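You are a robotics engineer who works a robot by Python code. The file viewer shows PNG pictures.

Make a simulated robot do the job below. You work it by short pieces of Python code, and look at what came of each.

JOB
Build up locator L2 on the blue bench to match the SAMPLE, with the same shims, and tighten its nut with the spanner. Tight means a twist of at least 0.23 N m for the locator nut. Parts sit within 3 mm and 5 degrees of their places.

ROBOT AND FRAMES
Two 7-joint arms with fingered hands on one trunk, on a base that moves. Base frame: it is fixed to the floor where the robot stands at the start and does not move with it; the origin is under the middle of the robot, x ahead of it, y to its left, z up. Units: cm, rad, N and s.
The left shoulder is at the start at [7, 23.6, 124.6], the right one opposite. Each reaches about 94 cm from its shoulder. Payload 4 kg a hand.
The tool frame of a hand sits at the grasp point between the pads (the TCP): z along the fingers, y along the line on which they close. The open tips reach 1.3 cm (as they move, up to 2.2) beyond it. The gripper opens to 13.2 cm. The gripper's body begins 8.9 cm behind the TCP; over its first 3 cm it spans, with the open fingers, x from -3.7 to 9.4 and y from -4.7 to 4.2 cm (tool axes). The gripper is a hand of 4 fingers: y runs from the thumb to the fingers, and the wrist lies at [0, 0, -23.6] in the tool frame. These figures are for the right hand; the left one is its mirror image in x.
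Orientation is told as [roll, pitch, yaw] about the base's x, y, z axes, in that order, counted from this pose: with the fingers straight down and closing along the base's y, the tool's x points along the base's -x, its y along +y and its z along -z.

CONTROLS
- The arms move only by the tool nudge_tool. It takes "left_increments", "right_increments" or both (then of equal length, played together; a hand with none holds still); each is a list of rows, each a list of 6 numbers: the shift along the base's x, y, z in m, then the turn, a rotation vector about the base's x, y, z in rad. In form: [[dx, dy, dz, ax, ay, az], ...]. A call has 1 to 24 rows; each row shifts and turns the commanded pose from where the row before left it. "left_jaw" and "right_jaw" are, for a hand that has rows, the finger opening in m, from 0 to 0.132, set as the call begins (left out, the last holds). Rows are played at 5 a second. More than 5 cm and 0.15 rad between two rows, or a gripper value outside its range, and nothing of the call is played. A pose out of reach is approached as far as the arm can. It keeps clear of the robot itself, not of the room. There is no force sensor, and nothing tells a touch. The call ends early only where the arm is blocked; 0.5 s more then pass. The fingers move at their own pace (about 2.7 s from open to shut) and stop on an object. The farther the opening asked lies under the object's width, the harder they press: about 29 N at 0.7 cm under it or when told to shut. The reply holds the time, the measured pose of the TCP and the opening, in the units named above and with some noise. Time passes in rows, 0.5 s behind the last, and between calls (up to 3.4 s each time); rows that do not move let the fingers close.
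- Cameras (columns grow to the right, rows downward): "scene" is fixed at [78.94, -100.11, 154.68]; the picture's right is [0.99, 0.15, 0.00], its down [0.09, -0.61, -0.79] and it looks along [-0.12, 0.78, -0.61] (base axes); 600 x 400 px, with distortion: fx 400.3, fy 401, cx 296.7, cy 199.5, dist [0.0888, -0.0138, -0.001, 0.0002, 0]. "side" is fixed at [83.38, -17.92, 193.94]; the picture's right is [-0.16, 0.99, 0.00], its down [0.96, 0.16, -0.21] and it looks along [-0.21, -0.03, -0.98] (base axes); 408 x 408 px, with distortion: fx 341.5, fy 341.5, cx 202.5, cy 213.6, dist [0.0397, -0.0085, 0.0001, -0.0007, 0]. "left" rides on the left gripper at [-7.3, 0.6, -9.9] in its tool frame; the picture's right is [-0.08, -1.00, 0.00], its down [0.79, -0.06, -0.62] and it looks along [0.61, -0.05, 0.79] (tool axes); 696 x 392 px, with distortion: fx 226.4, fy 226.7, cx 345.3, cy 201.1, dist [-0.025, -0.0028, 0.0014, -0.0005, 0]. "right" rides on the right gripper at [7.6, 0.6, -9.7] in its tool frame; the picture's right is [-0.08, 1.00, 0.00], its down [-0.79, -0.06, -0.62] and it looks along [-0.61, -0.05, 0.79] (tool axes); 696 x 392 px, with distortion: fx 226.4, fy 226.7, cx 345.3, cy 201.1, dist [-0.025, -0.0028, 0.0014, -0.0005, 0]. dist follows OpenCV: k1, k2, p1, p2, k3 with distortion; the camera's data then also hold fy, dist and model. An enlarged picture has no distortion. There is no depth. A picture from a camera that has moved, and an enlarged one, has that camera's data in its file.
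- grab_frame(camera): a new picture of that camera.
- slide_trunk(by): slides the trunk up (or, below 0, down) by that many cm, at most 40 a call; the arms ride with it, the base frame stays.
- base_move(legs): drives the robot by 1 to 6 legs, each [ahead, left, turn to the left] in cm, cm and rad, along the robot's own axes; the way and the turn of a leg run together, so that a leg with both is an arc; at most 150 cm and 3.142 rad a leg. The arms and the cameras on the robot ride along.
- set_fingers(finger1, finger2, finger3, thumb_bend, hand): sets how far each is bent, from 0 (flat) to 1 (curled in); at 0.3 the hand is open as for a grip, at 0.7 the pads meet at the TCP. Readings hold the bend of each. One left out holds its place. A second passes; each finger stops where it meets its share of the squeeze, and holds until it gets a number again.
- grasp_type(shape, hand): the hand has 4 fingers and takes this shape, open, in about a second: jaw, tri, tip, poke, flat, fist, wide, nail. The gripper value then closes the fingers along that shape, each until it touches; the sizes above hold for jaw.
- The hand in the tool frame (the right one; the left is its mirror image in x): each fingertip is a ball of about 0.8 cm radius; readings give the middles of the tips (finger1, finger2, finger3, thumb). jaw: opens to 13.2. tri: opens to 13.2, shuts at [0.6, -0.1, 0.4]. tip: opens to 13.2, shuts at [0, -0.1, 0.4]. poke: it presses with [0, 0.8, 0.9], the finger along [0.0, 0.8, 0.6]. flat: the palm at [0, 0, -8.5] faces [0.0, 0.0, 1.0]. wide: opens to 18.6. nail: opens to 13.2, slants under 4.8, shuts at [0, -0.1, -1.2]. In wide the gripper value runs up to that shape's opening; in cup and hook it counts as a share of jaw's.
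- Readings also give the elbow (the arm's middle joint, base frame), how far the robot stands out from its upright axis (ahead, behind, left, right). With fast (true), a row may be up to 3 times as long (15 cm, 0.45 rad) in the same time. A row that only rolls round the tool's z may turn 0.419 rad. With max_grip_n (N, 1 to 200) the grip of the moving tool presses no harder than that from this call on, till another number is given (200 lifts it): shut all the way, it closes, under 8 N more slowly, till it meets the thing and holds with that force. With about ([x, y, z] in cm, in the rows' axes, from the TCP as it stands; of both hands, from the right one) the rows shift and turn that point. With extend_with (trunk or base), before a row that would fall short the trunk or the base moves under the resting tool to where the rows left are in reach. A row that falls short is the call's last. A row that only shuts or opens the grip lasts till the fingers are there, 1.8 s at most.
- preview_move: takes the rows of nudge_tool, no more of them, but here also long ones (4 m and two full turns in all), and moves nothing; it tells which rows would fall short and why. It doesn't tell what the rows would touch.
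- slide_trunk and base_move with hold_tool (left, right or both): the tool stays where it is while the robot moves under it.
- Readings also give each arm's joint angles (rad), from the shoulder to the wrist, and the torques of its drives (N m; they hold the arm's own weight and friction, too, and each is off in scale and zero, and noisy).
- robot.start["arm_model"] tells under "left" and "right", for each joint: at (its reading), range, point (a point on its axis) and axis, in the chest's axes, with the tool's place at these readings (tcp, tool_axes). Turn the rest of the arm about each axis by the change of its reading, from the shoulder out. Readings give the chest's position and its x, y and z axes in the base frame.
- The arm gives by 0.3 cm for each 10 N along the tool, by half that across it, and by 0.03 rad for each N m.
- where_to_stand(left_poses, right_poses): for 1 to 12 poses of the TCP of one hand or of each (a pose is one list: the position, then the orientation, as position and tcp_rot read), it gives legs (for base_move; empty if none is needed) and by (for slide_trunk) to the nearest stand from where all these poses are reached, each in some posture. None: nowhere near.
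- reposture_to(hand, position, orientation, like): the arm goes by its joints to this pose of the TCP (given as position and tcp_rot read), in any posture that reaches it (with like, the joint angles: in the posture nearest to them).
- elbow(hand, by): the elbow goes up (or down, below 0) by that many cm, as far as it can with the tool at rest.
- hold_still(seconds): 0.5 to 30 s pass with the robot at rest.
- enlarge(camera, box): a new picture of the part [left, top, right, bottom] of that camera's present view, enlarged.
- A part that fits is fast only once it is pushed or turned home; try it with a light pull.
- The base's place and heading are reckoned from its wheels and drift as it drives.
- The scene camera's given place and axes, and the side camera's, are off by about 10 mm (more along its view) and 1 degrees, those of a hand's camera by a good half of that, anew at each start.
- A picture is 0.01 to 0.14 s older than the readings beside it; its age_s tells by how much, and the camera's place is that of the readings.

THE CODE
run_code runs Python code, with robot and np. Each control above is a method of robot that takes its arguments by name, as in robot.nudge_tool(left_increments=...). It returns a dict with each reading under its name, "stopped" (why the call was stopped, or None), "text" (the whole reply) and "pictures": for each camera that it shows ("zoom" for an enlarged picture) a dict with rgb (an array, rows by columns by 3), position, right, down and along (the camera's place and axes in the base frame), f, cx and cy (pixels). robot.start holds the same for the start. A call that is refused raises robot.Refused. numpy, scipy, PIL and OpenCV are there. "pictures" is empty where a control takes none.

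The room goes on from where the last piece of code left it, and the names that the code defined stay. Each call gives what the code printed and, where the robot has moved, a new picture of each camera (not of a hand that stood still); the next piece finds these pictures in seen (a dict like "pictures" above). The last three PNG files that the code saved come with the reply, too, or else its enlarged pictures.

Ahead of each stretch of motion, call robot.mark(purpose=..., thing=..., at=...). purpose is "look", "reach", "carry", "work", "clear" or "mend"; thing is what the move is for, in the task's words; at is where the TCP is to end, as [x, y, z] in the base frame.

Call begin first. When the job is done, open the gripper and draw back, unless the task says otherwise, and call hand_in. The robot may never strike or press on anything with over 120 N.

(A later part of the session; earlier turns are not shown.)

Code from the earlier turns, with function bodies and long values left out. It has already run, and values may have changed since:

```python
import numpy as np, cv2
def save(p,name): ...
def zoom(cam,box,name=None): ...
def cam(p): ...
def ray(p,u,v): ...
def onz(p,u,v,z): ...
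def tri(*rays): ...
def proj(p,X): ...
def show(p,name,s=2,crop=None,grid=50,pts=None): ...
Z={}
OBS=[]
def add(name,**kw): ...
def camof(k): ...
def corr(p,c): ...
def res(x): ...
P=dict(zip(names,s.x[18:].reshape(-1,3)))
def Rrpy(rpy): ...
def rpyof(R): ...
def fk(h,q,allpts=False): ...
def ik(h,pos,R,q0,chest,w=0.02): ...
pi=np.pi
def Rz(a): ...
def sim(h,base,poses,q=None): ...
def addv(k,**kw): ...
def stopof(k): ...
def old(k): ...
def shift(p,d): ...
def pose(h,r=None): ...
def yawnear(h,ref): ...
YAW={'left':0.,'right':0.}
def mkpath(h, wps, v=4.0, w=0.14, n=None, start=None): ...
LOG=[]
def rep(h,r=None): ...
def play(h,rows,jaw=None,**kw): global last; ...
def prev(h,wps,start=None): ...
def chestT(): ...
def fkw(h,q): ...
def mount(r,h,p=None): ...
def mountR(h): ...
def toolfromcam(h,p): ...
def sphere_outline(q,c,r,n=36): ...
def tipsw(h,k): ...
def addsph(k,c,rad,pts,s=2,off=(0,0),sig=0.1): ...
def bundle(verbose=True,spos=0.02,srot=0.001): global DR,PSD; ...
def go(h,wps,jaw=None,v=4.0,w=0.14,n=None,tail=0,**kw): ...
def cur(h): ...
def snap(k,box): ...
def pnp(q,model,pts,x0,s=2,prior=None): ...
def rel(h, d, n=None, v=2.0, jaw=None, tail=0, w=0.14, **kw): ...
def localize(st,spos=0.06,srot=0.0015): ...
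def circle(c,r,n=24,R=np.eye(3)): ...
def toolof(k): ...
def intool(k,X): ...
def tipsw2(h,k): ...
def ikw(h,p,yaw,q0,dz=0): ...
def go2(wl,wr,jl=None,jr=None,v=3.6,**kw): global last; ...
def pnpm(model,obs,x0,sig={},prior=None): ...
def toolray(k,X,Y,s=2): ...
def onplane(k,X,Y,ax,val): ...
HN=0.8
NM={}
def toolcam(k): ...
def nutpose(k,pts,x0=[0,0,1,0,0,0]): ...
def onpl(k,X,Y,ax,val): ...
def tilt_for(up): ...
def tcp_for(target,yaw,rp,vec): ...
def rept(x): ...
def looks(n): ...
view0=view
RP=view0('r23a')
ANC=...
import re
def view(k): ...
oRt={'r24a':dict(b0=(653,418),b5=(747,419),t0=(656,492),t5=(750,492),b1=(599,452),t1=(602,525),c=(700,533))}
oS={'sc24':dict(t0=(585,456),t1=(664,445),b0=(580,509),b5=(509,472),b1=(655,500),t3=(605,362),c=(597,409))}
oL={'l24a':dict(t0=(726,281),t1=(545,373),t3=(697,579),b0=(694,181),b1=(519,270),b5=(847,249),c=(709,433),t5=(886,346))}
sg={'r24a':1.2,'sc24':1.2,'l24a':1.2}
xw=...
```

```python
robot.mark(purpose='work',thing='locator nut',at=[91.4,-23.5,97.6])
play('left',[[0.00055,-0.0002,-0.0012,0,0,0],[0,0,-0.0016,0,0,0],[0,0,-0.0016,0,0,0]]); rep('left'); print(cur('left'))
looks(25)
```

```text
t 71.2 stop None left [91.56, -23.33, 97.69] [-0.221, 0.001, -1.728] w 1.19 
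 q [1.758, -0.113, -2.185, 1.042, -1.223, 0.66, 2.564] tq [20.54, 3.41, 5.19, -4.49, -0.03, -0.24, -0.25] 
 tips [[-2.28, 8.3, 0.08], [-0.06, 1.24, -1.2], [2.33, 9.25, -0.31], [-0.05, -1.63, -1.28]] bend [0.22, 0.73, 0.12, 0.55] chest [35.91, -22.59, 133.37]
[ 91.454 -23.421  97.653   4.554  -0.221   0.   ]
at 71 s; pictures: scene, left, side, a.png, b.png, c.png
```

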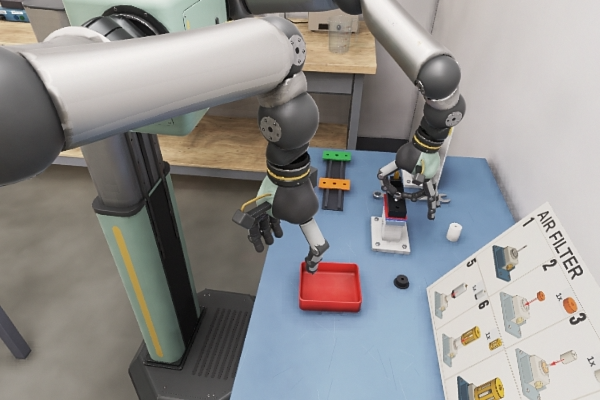

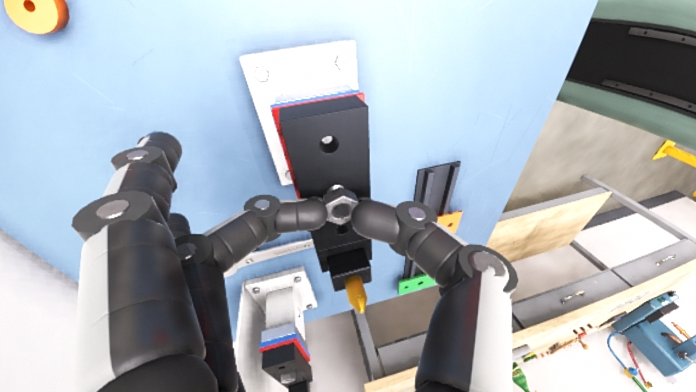

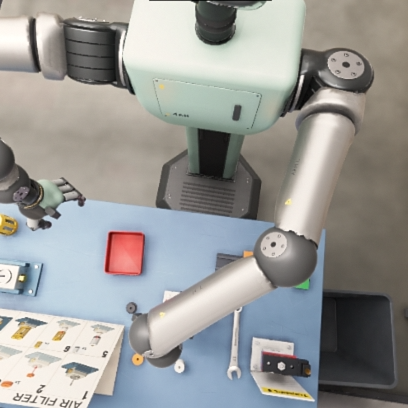

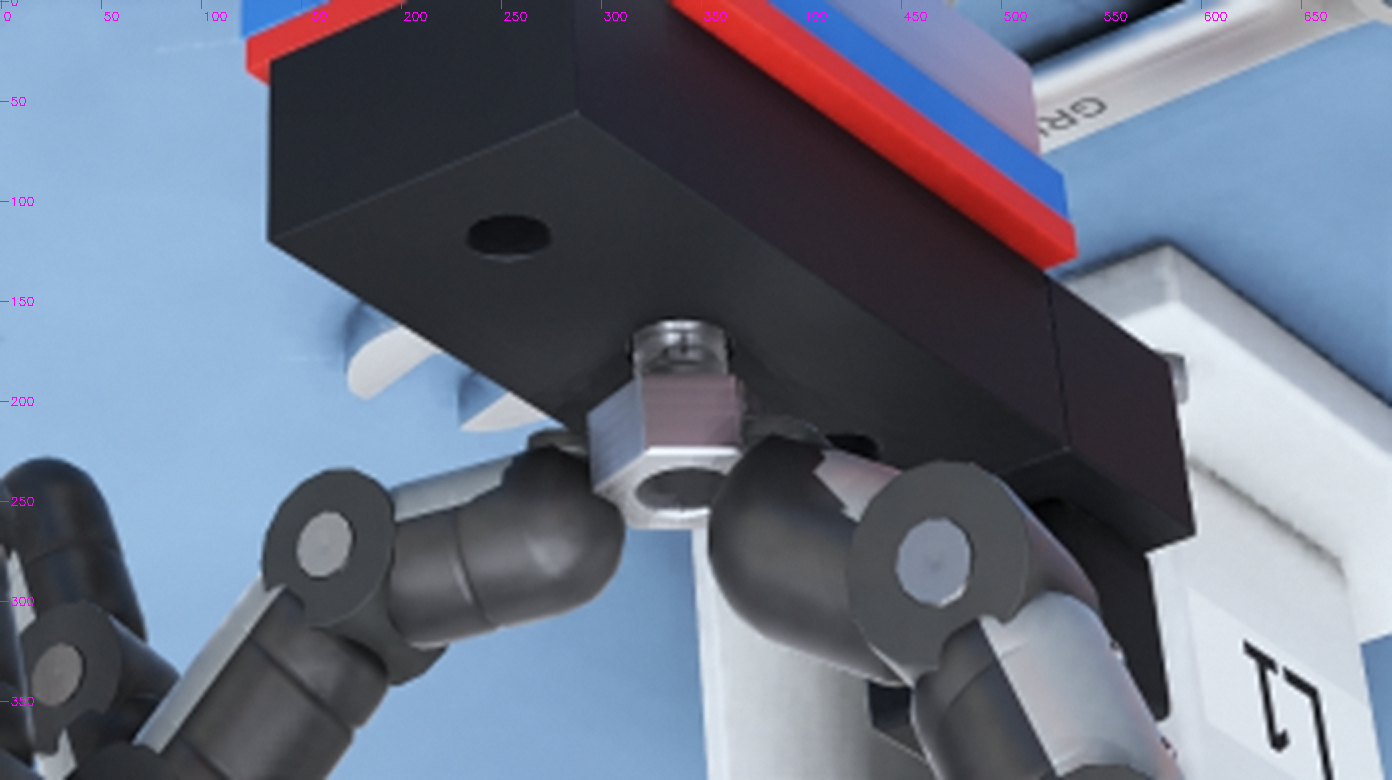

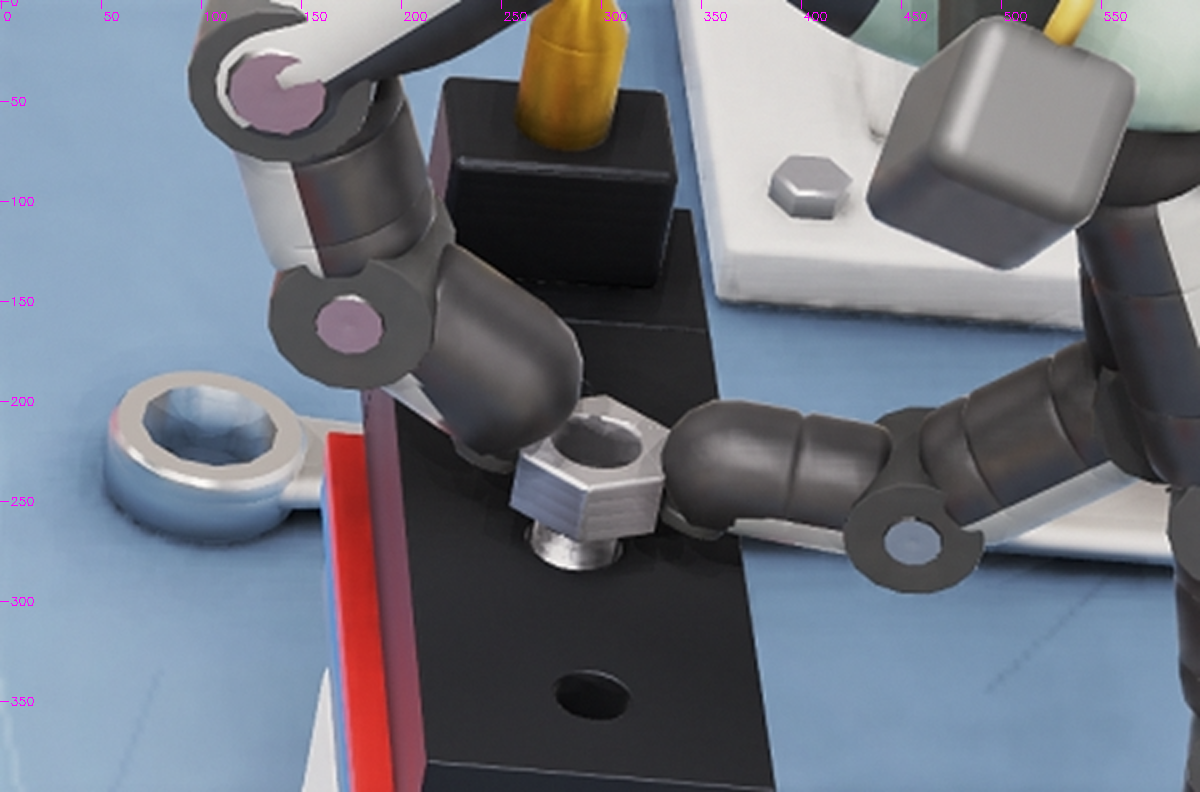

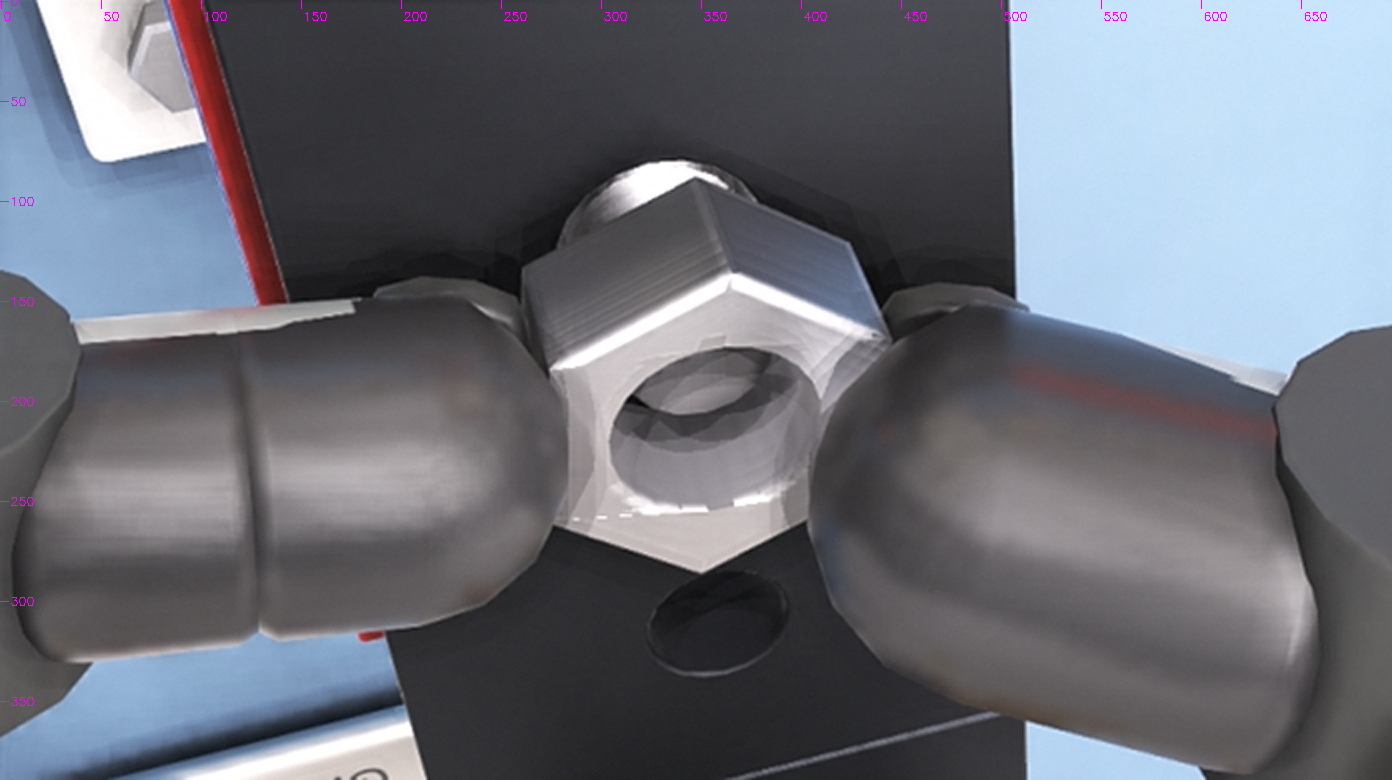

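```python
rows=[[0,0,-0.0007,0,0,-0.07],[0,0,-0.0007,0,0,-0.145]]+[[0,0,-0.00005,0,0,-0.148]]*9+[[0,0,0,0,0,-0.07]]
play('left',rows,about=[-0.07,0.15,0]); YAW['left']+=sum(r[5] for r in rows); rep('left'); print(cur('left'))
looks(26)
```

```text
t 73.9 stop None left [91.17, -23.36, 97.63] [-0.222, -0.001, 2.936] w 1.27 
 q [1.852, -0.183, -2.241, 1.285, -1.166, 0.393, 1.234] tq [16.64, 4.82, 4.16, -3.45, -0.26, -0.1, -0.16] 
 tips [[-2.28, 8.3, 0.08], [-0.06, 1.24, -1.2], [2.33, 9.25, -0.31], [-0.05, -1.63, -1.28]] bend [0.22, 0.73, 0.12, 0.55] chest [35.84, -22.59, 133.74]
[ 91.119 -23.343  97.556   2.937  -0.221  -0.002]
at 74 s; pictures: scene, left, side, a.png, b.png, c.png
```

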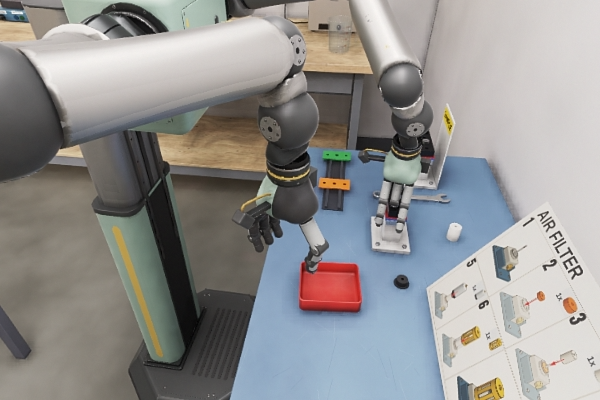

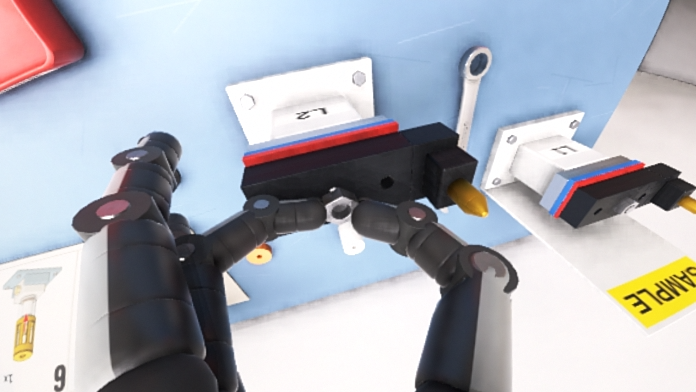

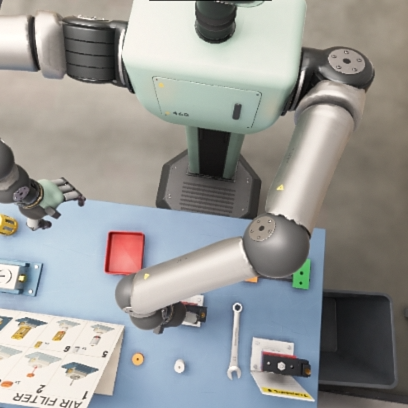

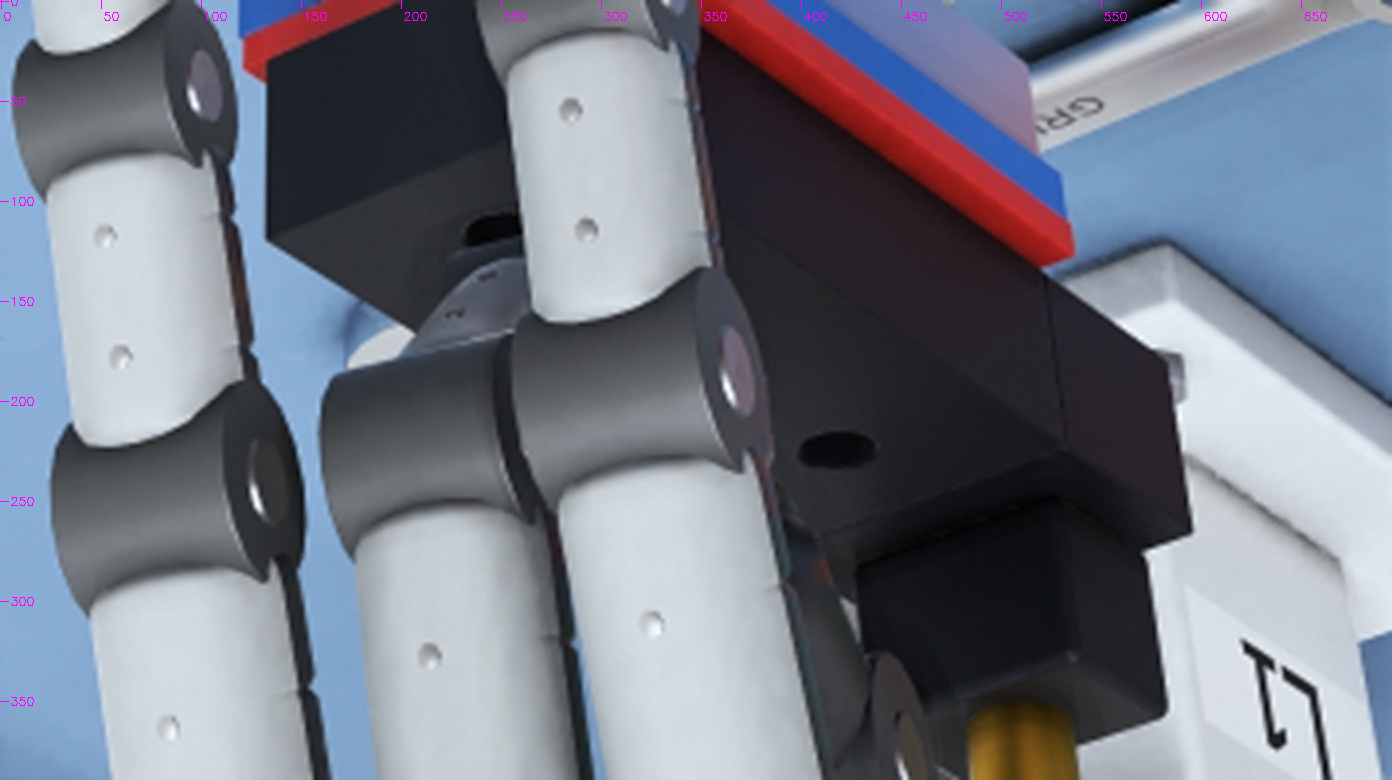

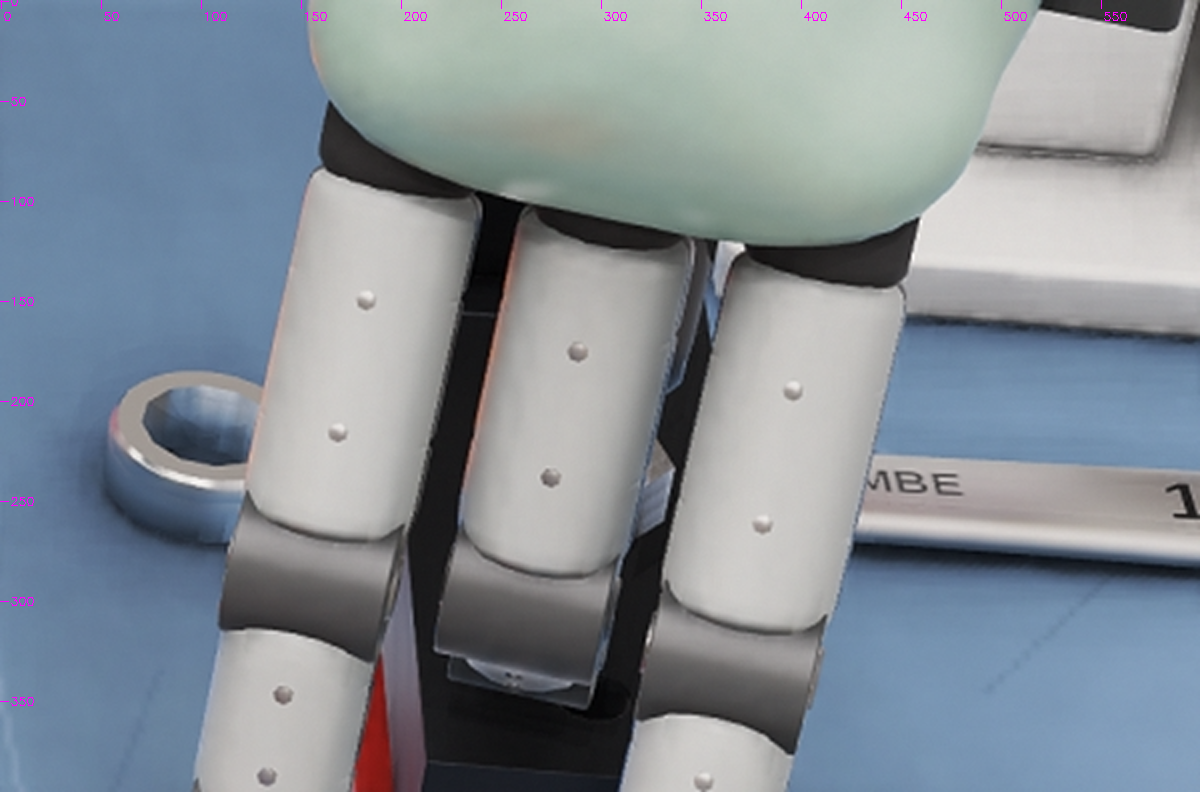

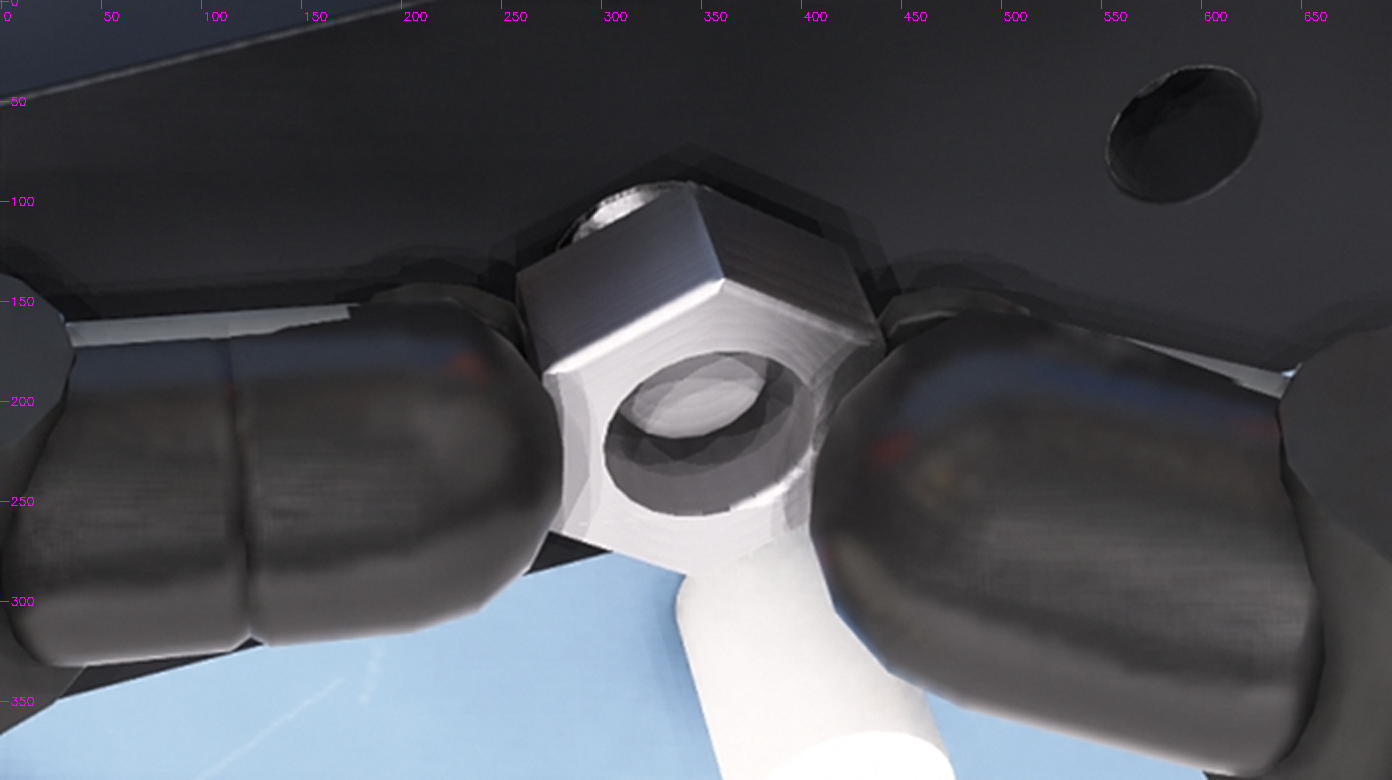

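```python
def depth(k,pts,far):
    x,R=nutpose(k,pts,[0,0,.8,.24,0,0]); q=toolcam(k)
    ts=np.linspace(0,1,201); best=[]
    for t in ts:
        uv=(proj(q,circle(x[:3]-R[:,2]*t,.42,90,R))+.5)*2-.5; best.append(uv[:,1].max())
    t=np.interp(-far,-np.array(best),ts); print('  stud top below nut top',t,'on by',HN-t); return t
depth('l25a',dict(t0=(731,277),t1=(550,371),t3=(702,574),b0=(697,178),b1=(523,268),b5=(850,243),c=(714,429),t5=(891,340)),415)
depth('l26a',dict(t0=(722,281),t1=(543,374),b0=(692,183),b1=(516,272),b5=(848,249),c=(707,434),t5=(886,348)),437)
print([(l['left_position'][2]) for l in LOG[-4:]])
```

```text
pnp [-0.157 -0.285  0.688  0.217 -0.011  0.006] sd [0.022 0.003 0.028 0.006 0.006 0.004] maxres px 1.2622187041892516
  up [-0.009 -0.215  0.976] bottom [-0.149 -0.113 -0.093]
  stud top below nut top 0.611648191743581 on by 0.18835180825641906
 pnp [-0.176 -0.252  0.704  0.197 -0.015  0.01 ] sd [0.026 0.004 0.034 0.006 0.008 0.006] maxres px 1.297844592757997
  up [-0.013 -0.196  0.98 ] bottom [-0.165 -0.095 -0.08 ]
  stud top below nut top 0.46569217580969874 on by 0.3343078241903013
[98.82, 98.09, 97.69, 97.63]
at 74 s; pictures: none, as the robot has not moved
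```

```python
c=cur('left'); ab_=P['stud']-c[:3]; print(ab_)
rows=[[0,0,-0.0003,0,0,-0.07]]+[[0,0,-0.0001,0,0,-0.148]]*12+[[0,0,0,0,0,-0.06]]
play('left',rows,about=[0.17,0.06,0]); YAW['left']+=sum(r[5] for r in rows); rep('left'); print(cur('left'))
looks(27)
```

```text
[0.233 0.033 0.261]
t 77.0 stop None left [91.27, -23.12, 97.4] [-0.218, -0.005, 1.026] w 1.27 
 q [1.915, 0.124, -2.232, 1.681, -0.812, 0.087, -0.552] tq [16.91, 3.69, 4.12, -2.21, -0.48, 0.0, -0.15] 
 tips [[-2.28, 8.3, 0.08], [-0.06, 1.24, -1.2], [2.33, 9.25, -0.31], [-0.05, -1.63, -1.28]] bend [0.22, 0.73, 0.12, 0.55] chest [35.86, -22.55, 133.71]
[ 91.312 -23.061  97.423   1.027  -0.216  -0.005]
at 77 s; pictures: scene, left, side, a.png, b.png, c.png
```

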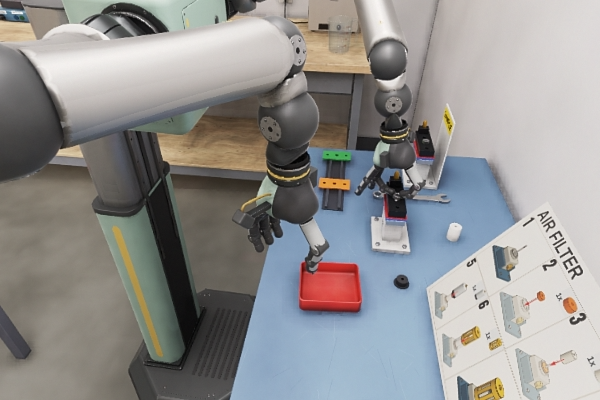

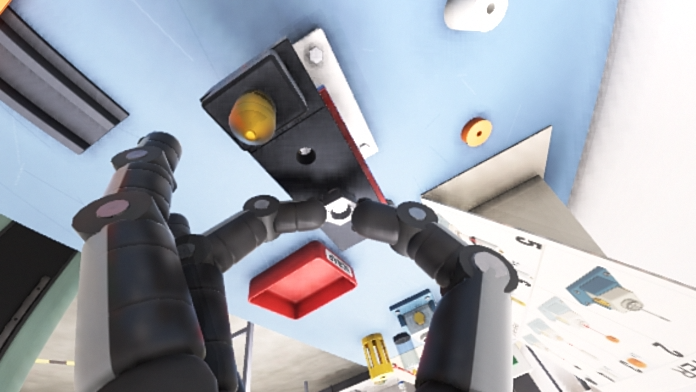

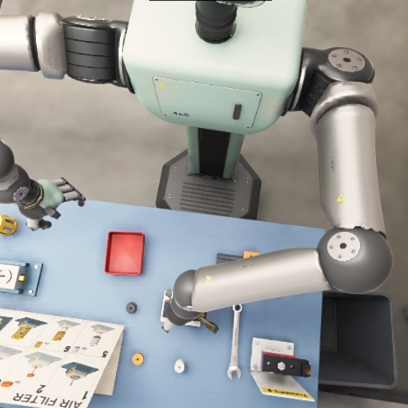

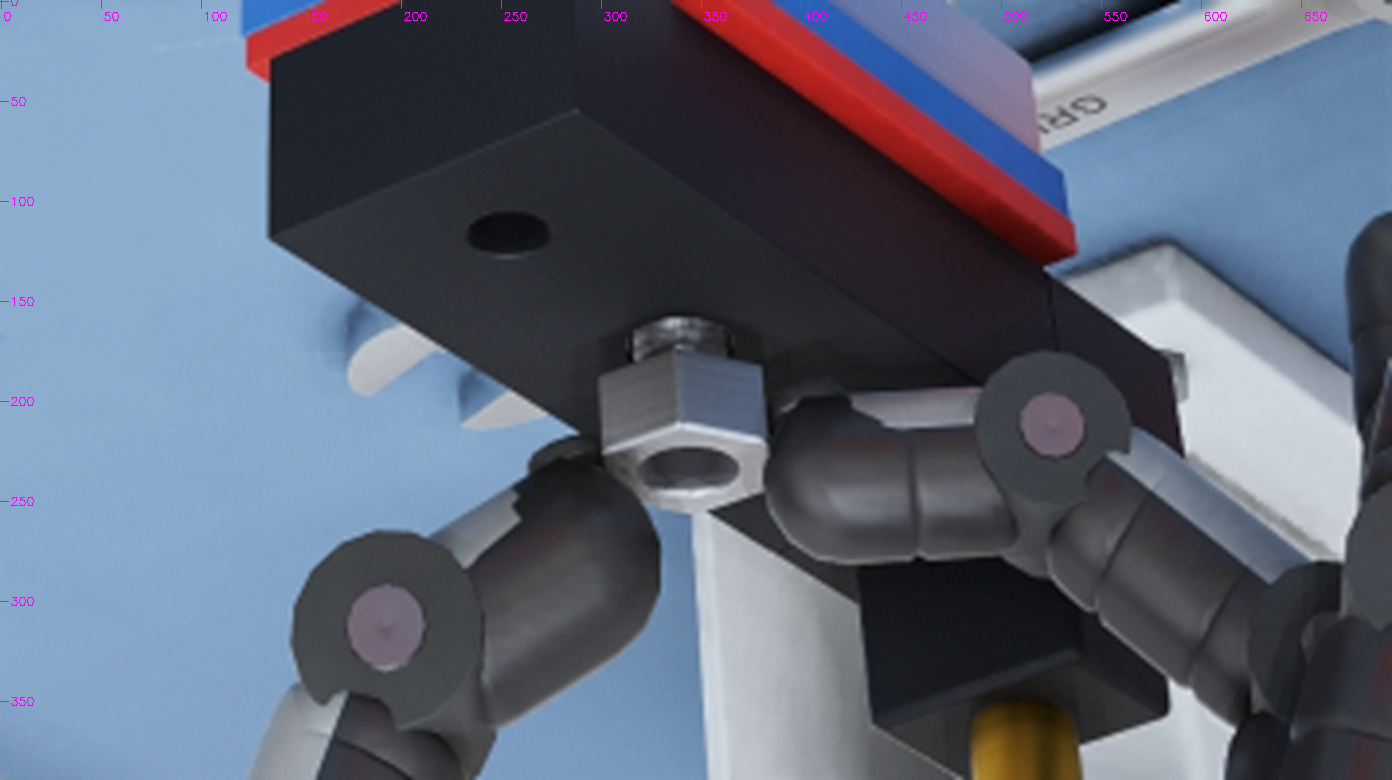

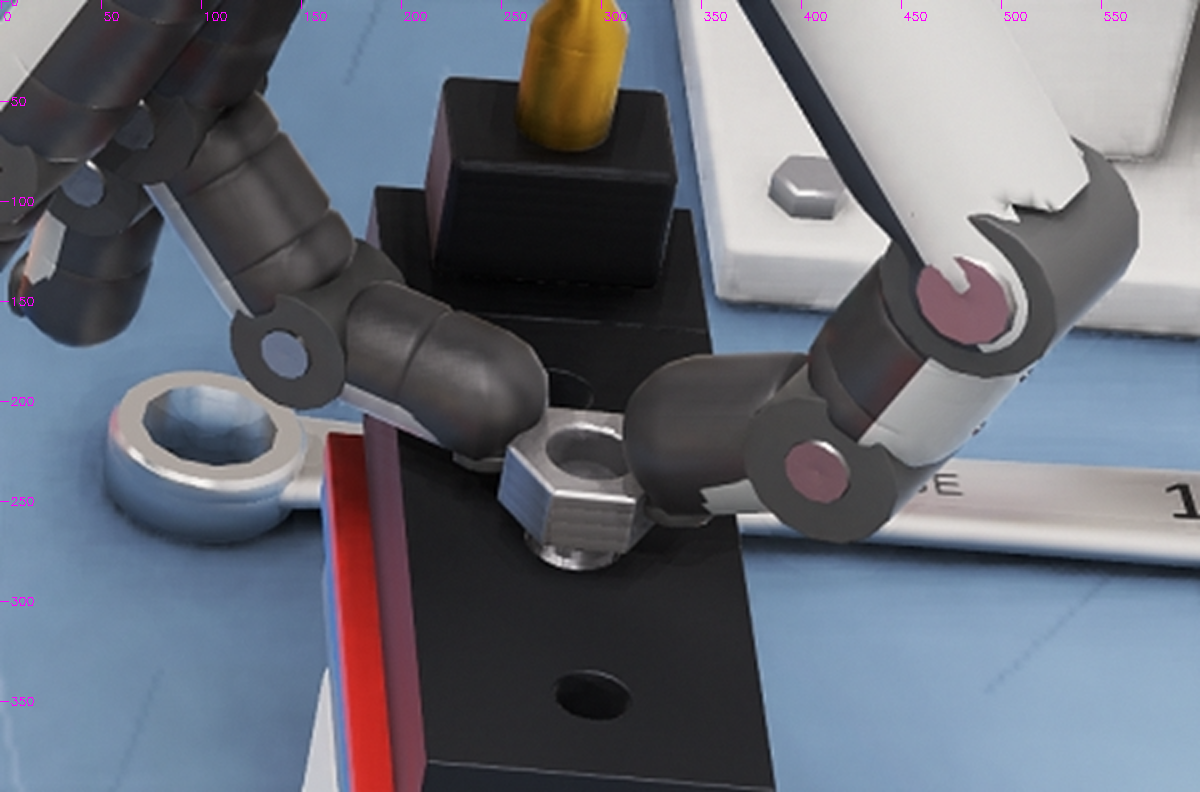

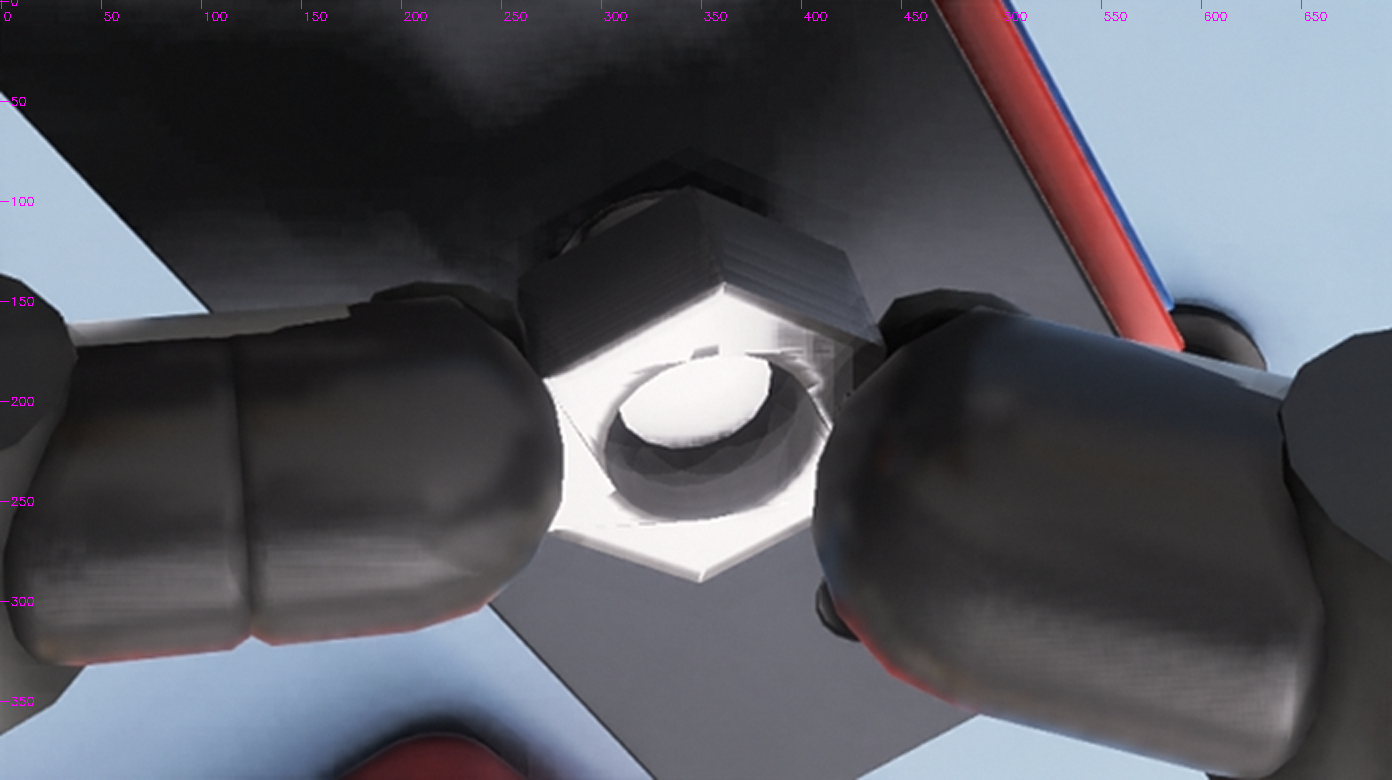

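```python
depth('l27a',dict(t0=(723,283),t1=(542,378),t3=(701,582),b0=(692,187),b1=(518,275),b5=(846,252),c=(708,438),t5=(886,349)),448)
oRt={'r27a':dict(b3=(678,348),b4=(598,376),b2=(762,365),t3=(680,422),t4=(602,450),t2=(766,438),c=(688,468))}
oS={'sc27':dict(t3=(551,490),t4=(637,499),t2=(506,445),b3=(545,543),b4=(631,552),b2=(498,496),t1=(548,406))}
xw=pnpm(NM,{**oRt,**oS},[91.3,-23.3,98.2,0,0,1.03],sig={'r27a':1.2,'sc27':1.2}); rept(xw)
```

```text
pnp [-0.187 -0.261  0.716  0.198 -0.002  0.019] sd [0.022 0.003 0.028 0.006 0.006 0.004] maxres px 1.207339230059688
  up [ 0.002 -0.197  0.98 ] bottom [-0.188 -0.103 -0.068]
  stud top below nut top 0.418372429224621 on by 0.38162757077537907
 pnp [ 91.381 -23.242  98.207   0.002  -0.039   1.049] sd [0.015 0.03  0.022 0.012 0.02  0.016] maxres 4.380599572192807
   bottom [ 91.395 -23.215  97.408] to stud [-0.043 -0.095  0.409] up [-0.018 -0.034  0.999]
at 77 s; pictures: none, as the robot has not moved
```

```python
SX,SY=P['stud'][:2]
robot.mark(purpose='work',thing='locator nut',at=[SX,SY,98.6])
play('left',[[0.]*6]*1,jaw=3.0,max_grip_n=8)
c=cur('left')
go('left',[[c[0],c[1],99.3,c[3]+.05,-.17,0],[SX,SY,103.0,1.55,0,0]],v=2.0,w=0.13)
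last=robot.grasp_type(shape='jaw',hand='left')
def roll(h,total,dz=0,jaw=None,step=0.41,**kw):
    n=int(np.ceil(abs(total)/step+0.9)); w=np.ones(n); w[0]=w[-1]=0.55; w=w/w.sum()
    rows=[[0,0,float(dz*x/100),0,0,float(total*x)] for x in w]
    return rows
YG=1.04+pi
play('left',roll('left',YG-cur('left')[3]),jaw=2.8); YAW['left']=YG; rep('left'); print(cur('left'))
c=cur('left')
prev('left',[[SX,SY,98.6,YG],[SX,SY,98.5,-1.05]])
looks(28)
```

```text
t 80.6 stop None left [91.38, -23.29, 103.04] [-0.006, 0.004, 1.557] w 3.0 
 q [1.934, 0.056, -2.107, 1.457, -1.091, 0.408, -0.171] tq [18.63, 3.6, 6.11, -3.68, 0.02, -0.08, -0.18] 
 tips [[-2.23, 10.18, -1.2], [0.01, 2.3, -1.11], [2.31, 10.2, -1.15], [-0.08, -2.56, -1.28]] bend [0.02, 0.66, 0.01, 0.5] chest [35.97, -22.53, 133.74]
 cam pose [ 91.368 -23.263 103.02    1.554  -0.004   0.003] err [ 0.017  0.047  0.02   0.004 -0.004  0.003]
t 83.6 stop None left [91.28, -23.24, 102.95] [-0.008, 0.002, -2.098] w 3.32 
 q [1.848, 0.077, -1.977, 1.405, -1.239, 0.337, 2.382] tq [18.38, 3.36, 7.61, -2.72, 0.09, -0.27, -0.11] 
 tips [[-2.31, 2.3, 0.65], [-0.07, 2.22, 0.54], [2.28, 2.34, 0.47], [0.03, -2.9, 0.37]] bend [0.61, 0.61, 0.61, 0.59] chest [35.98, -22.62, 133.59]
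[ 91.261 -23.377 102.926   4.185  -0.007   0.002]
every row is in reach
left fingertips at the last pose, as now bent (base frame): [[94.6, -24.2, 98.0], [93.3, -22.3, 98.1], [92.3, -20.2, 98.1], [88.9, -24.8, 98.1]]
at 84 s; pictures: scene, left, side, a.png, b.png, c.png
```

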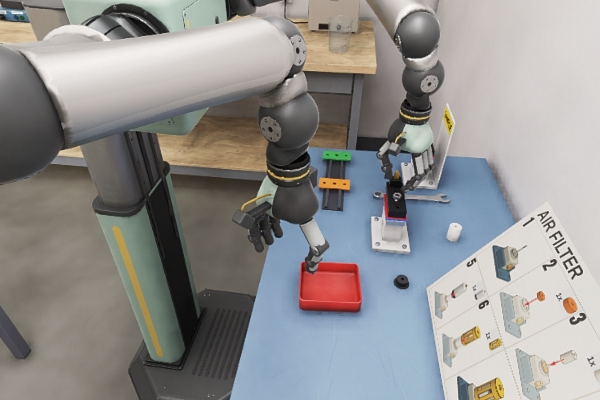

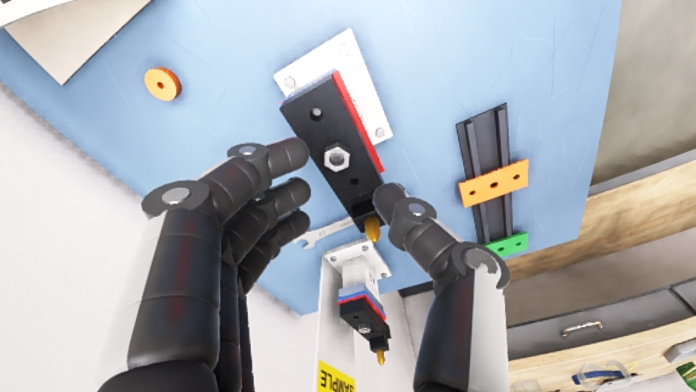

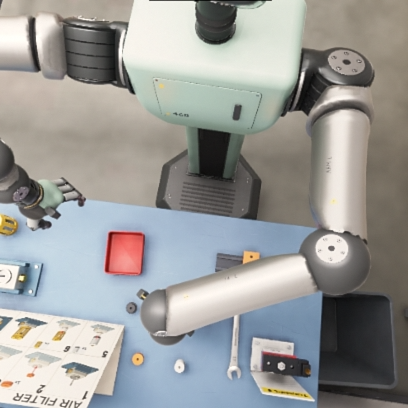

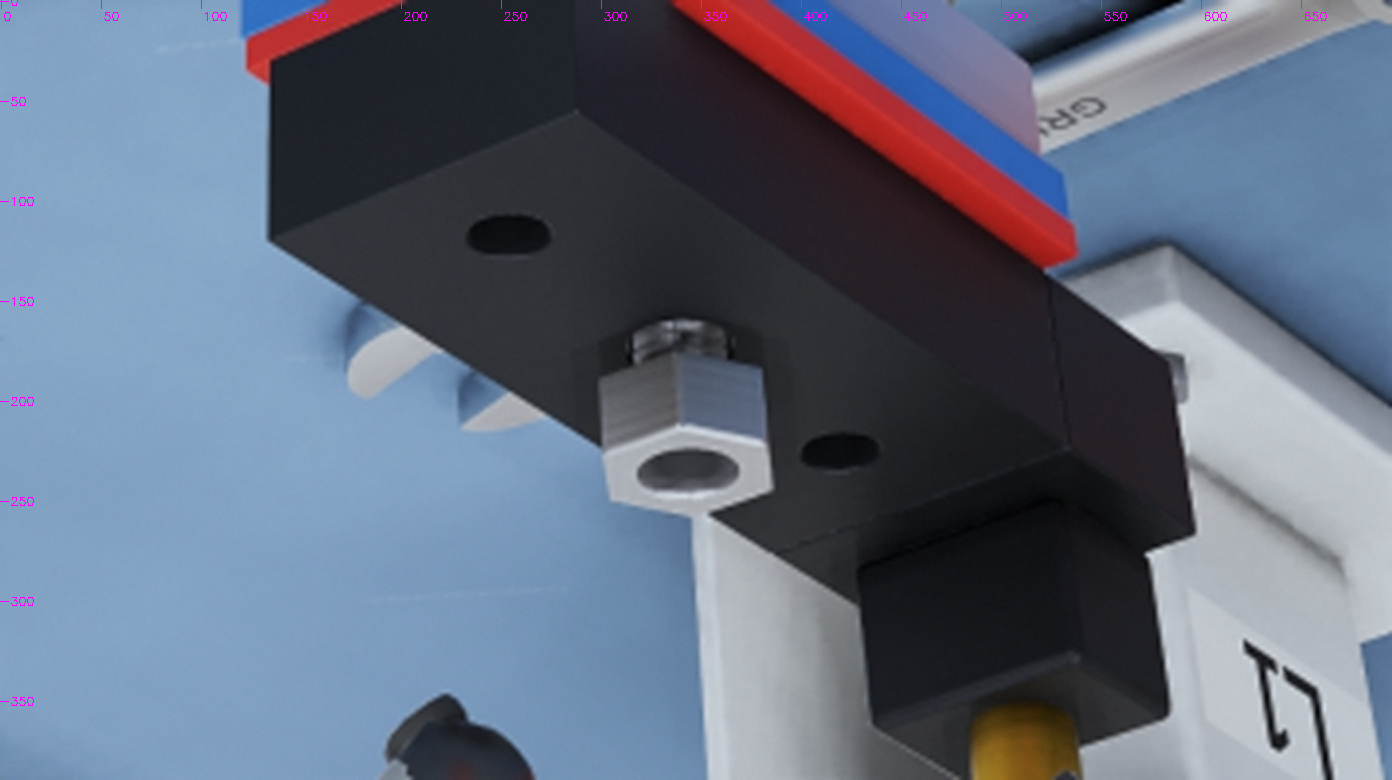

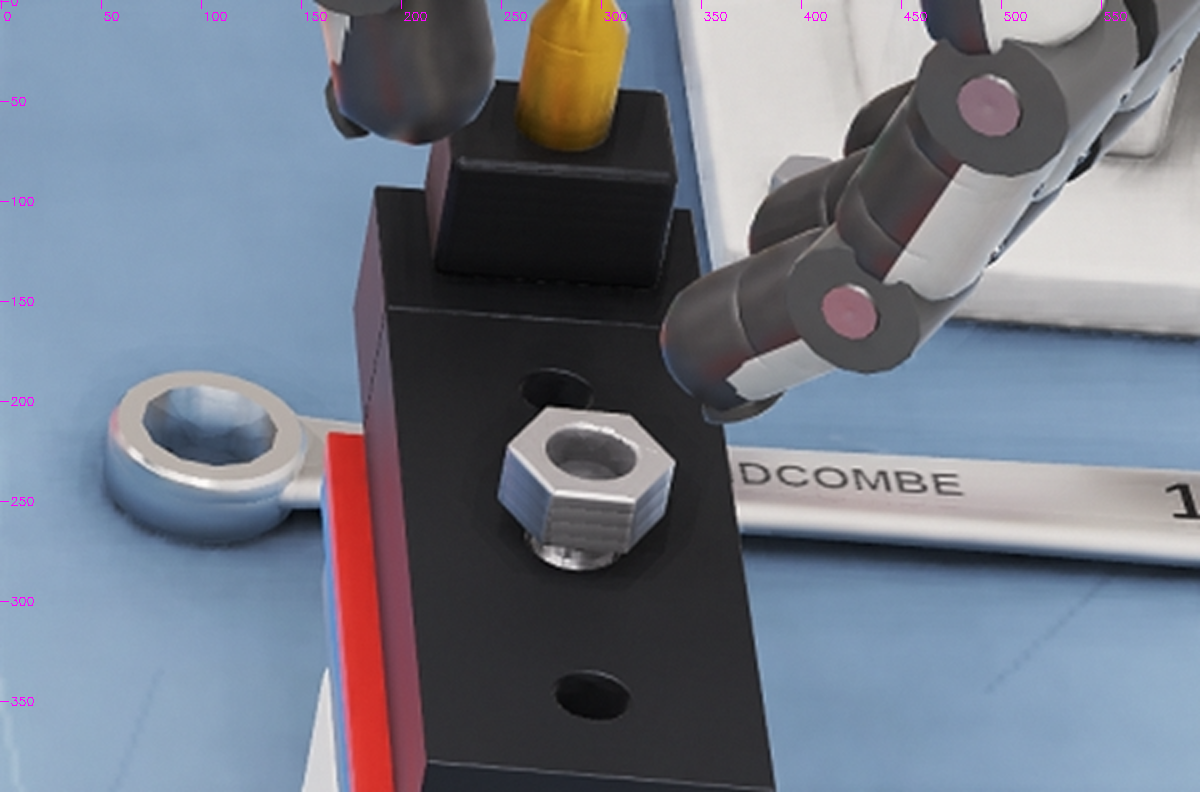

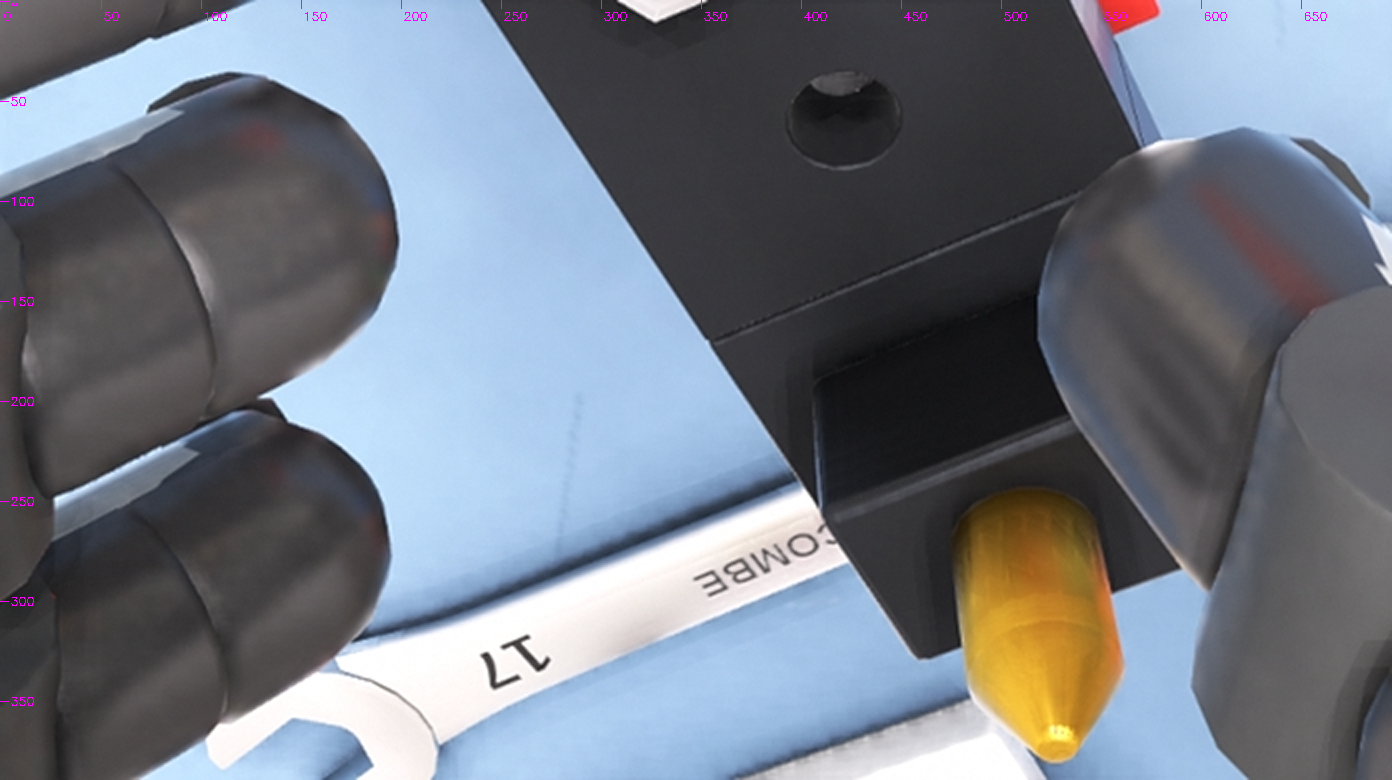

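```python
go('left',[[SX,SY,98.55,YG]],v=1.6)
play('left',[[0.]*6],jaw=1.0,max_grip_n=6); rep('left'); print(cur('left'))
def looks(n):
    snap('r%da'%n,[330,290,394,330]); Z['sc%d'%n]=zoom('scene',[368,172,428,212]); snap('l%da'%n,[275,160,405,233])
    show(Z['r%da'%n],'a.png',2); show(Z['sc%d'%n],'b.png',2); show(Z['l%da'%n],'c.png',2)
looks(29)
```

```text
t 85.0 stop None left [91.38, -23.21, 98.67] [-0.001, 0.0, -2.101] w 2.87 
 q [1.77, 0.075, -2.004, 1.389, -1.19, 0.264, 2.375] tq [20.0, 2.23, 6.74, -2.15, 0.24, -0.23, -0.19] 
 tips [[-2.3, 2.21, 0.53], [-0.07, 2.22, 0.54], [2.33, 2.25, 0.47], [0.06, -2.45, 0.31]] bend [0.62, 0.62, 0.62, 0.61] chest [35.99, -22.61, 133.6]
 cam pose [ 91.395 -23.3    98.66    4.183   0.001   0.001] err [0.044 0.009 0.11  0.001 0.001 0.001]
t 86.5 stop None left [91.33, -23.19, 98.67] [-0.001, 0.0, -2.101] w 1.39 
 q [1.77, 0.075, -2.002, 1.389, -1.19, 0.264, 2.375] tq [20.2, 2.45, 7.61, -3.22, 0.51, -0.41, -0.29] 
 tips [[-2.29, 1.21, 0.46], [-0.05, 1.48, 0.46], [2.29, 1.18, 0.42], [0.02, -1.57, 0.34]] bend [0.68, 0.66, 0.68, 0.66] chest [35.95, -22.59, 133.59]
[ 91.347 -23.282  98.659   4.183   0.002   0.001]
at 86 s; pictures: scene, left, side, a.png, b.png, c.png
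```

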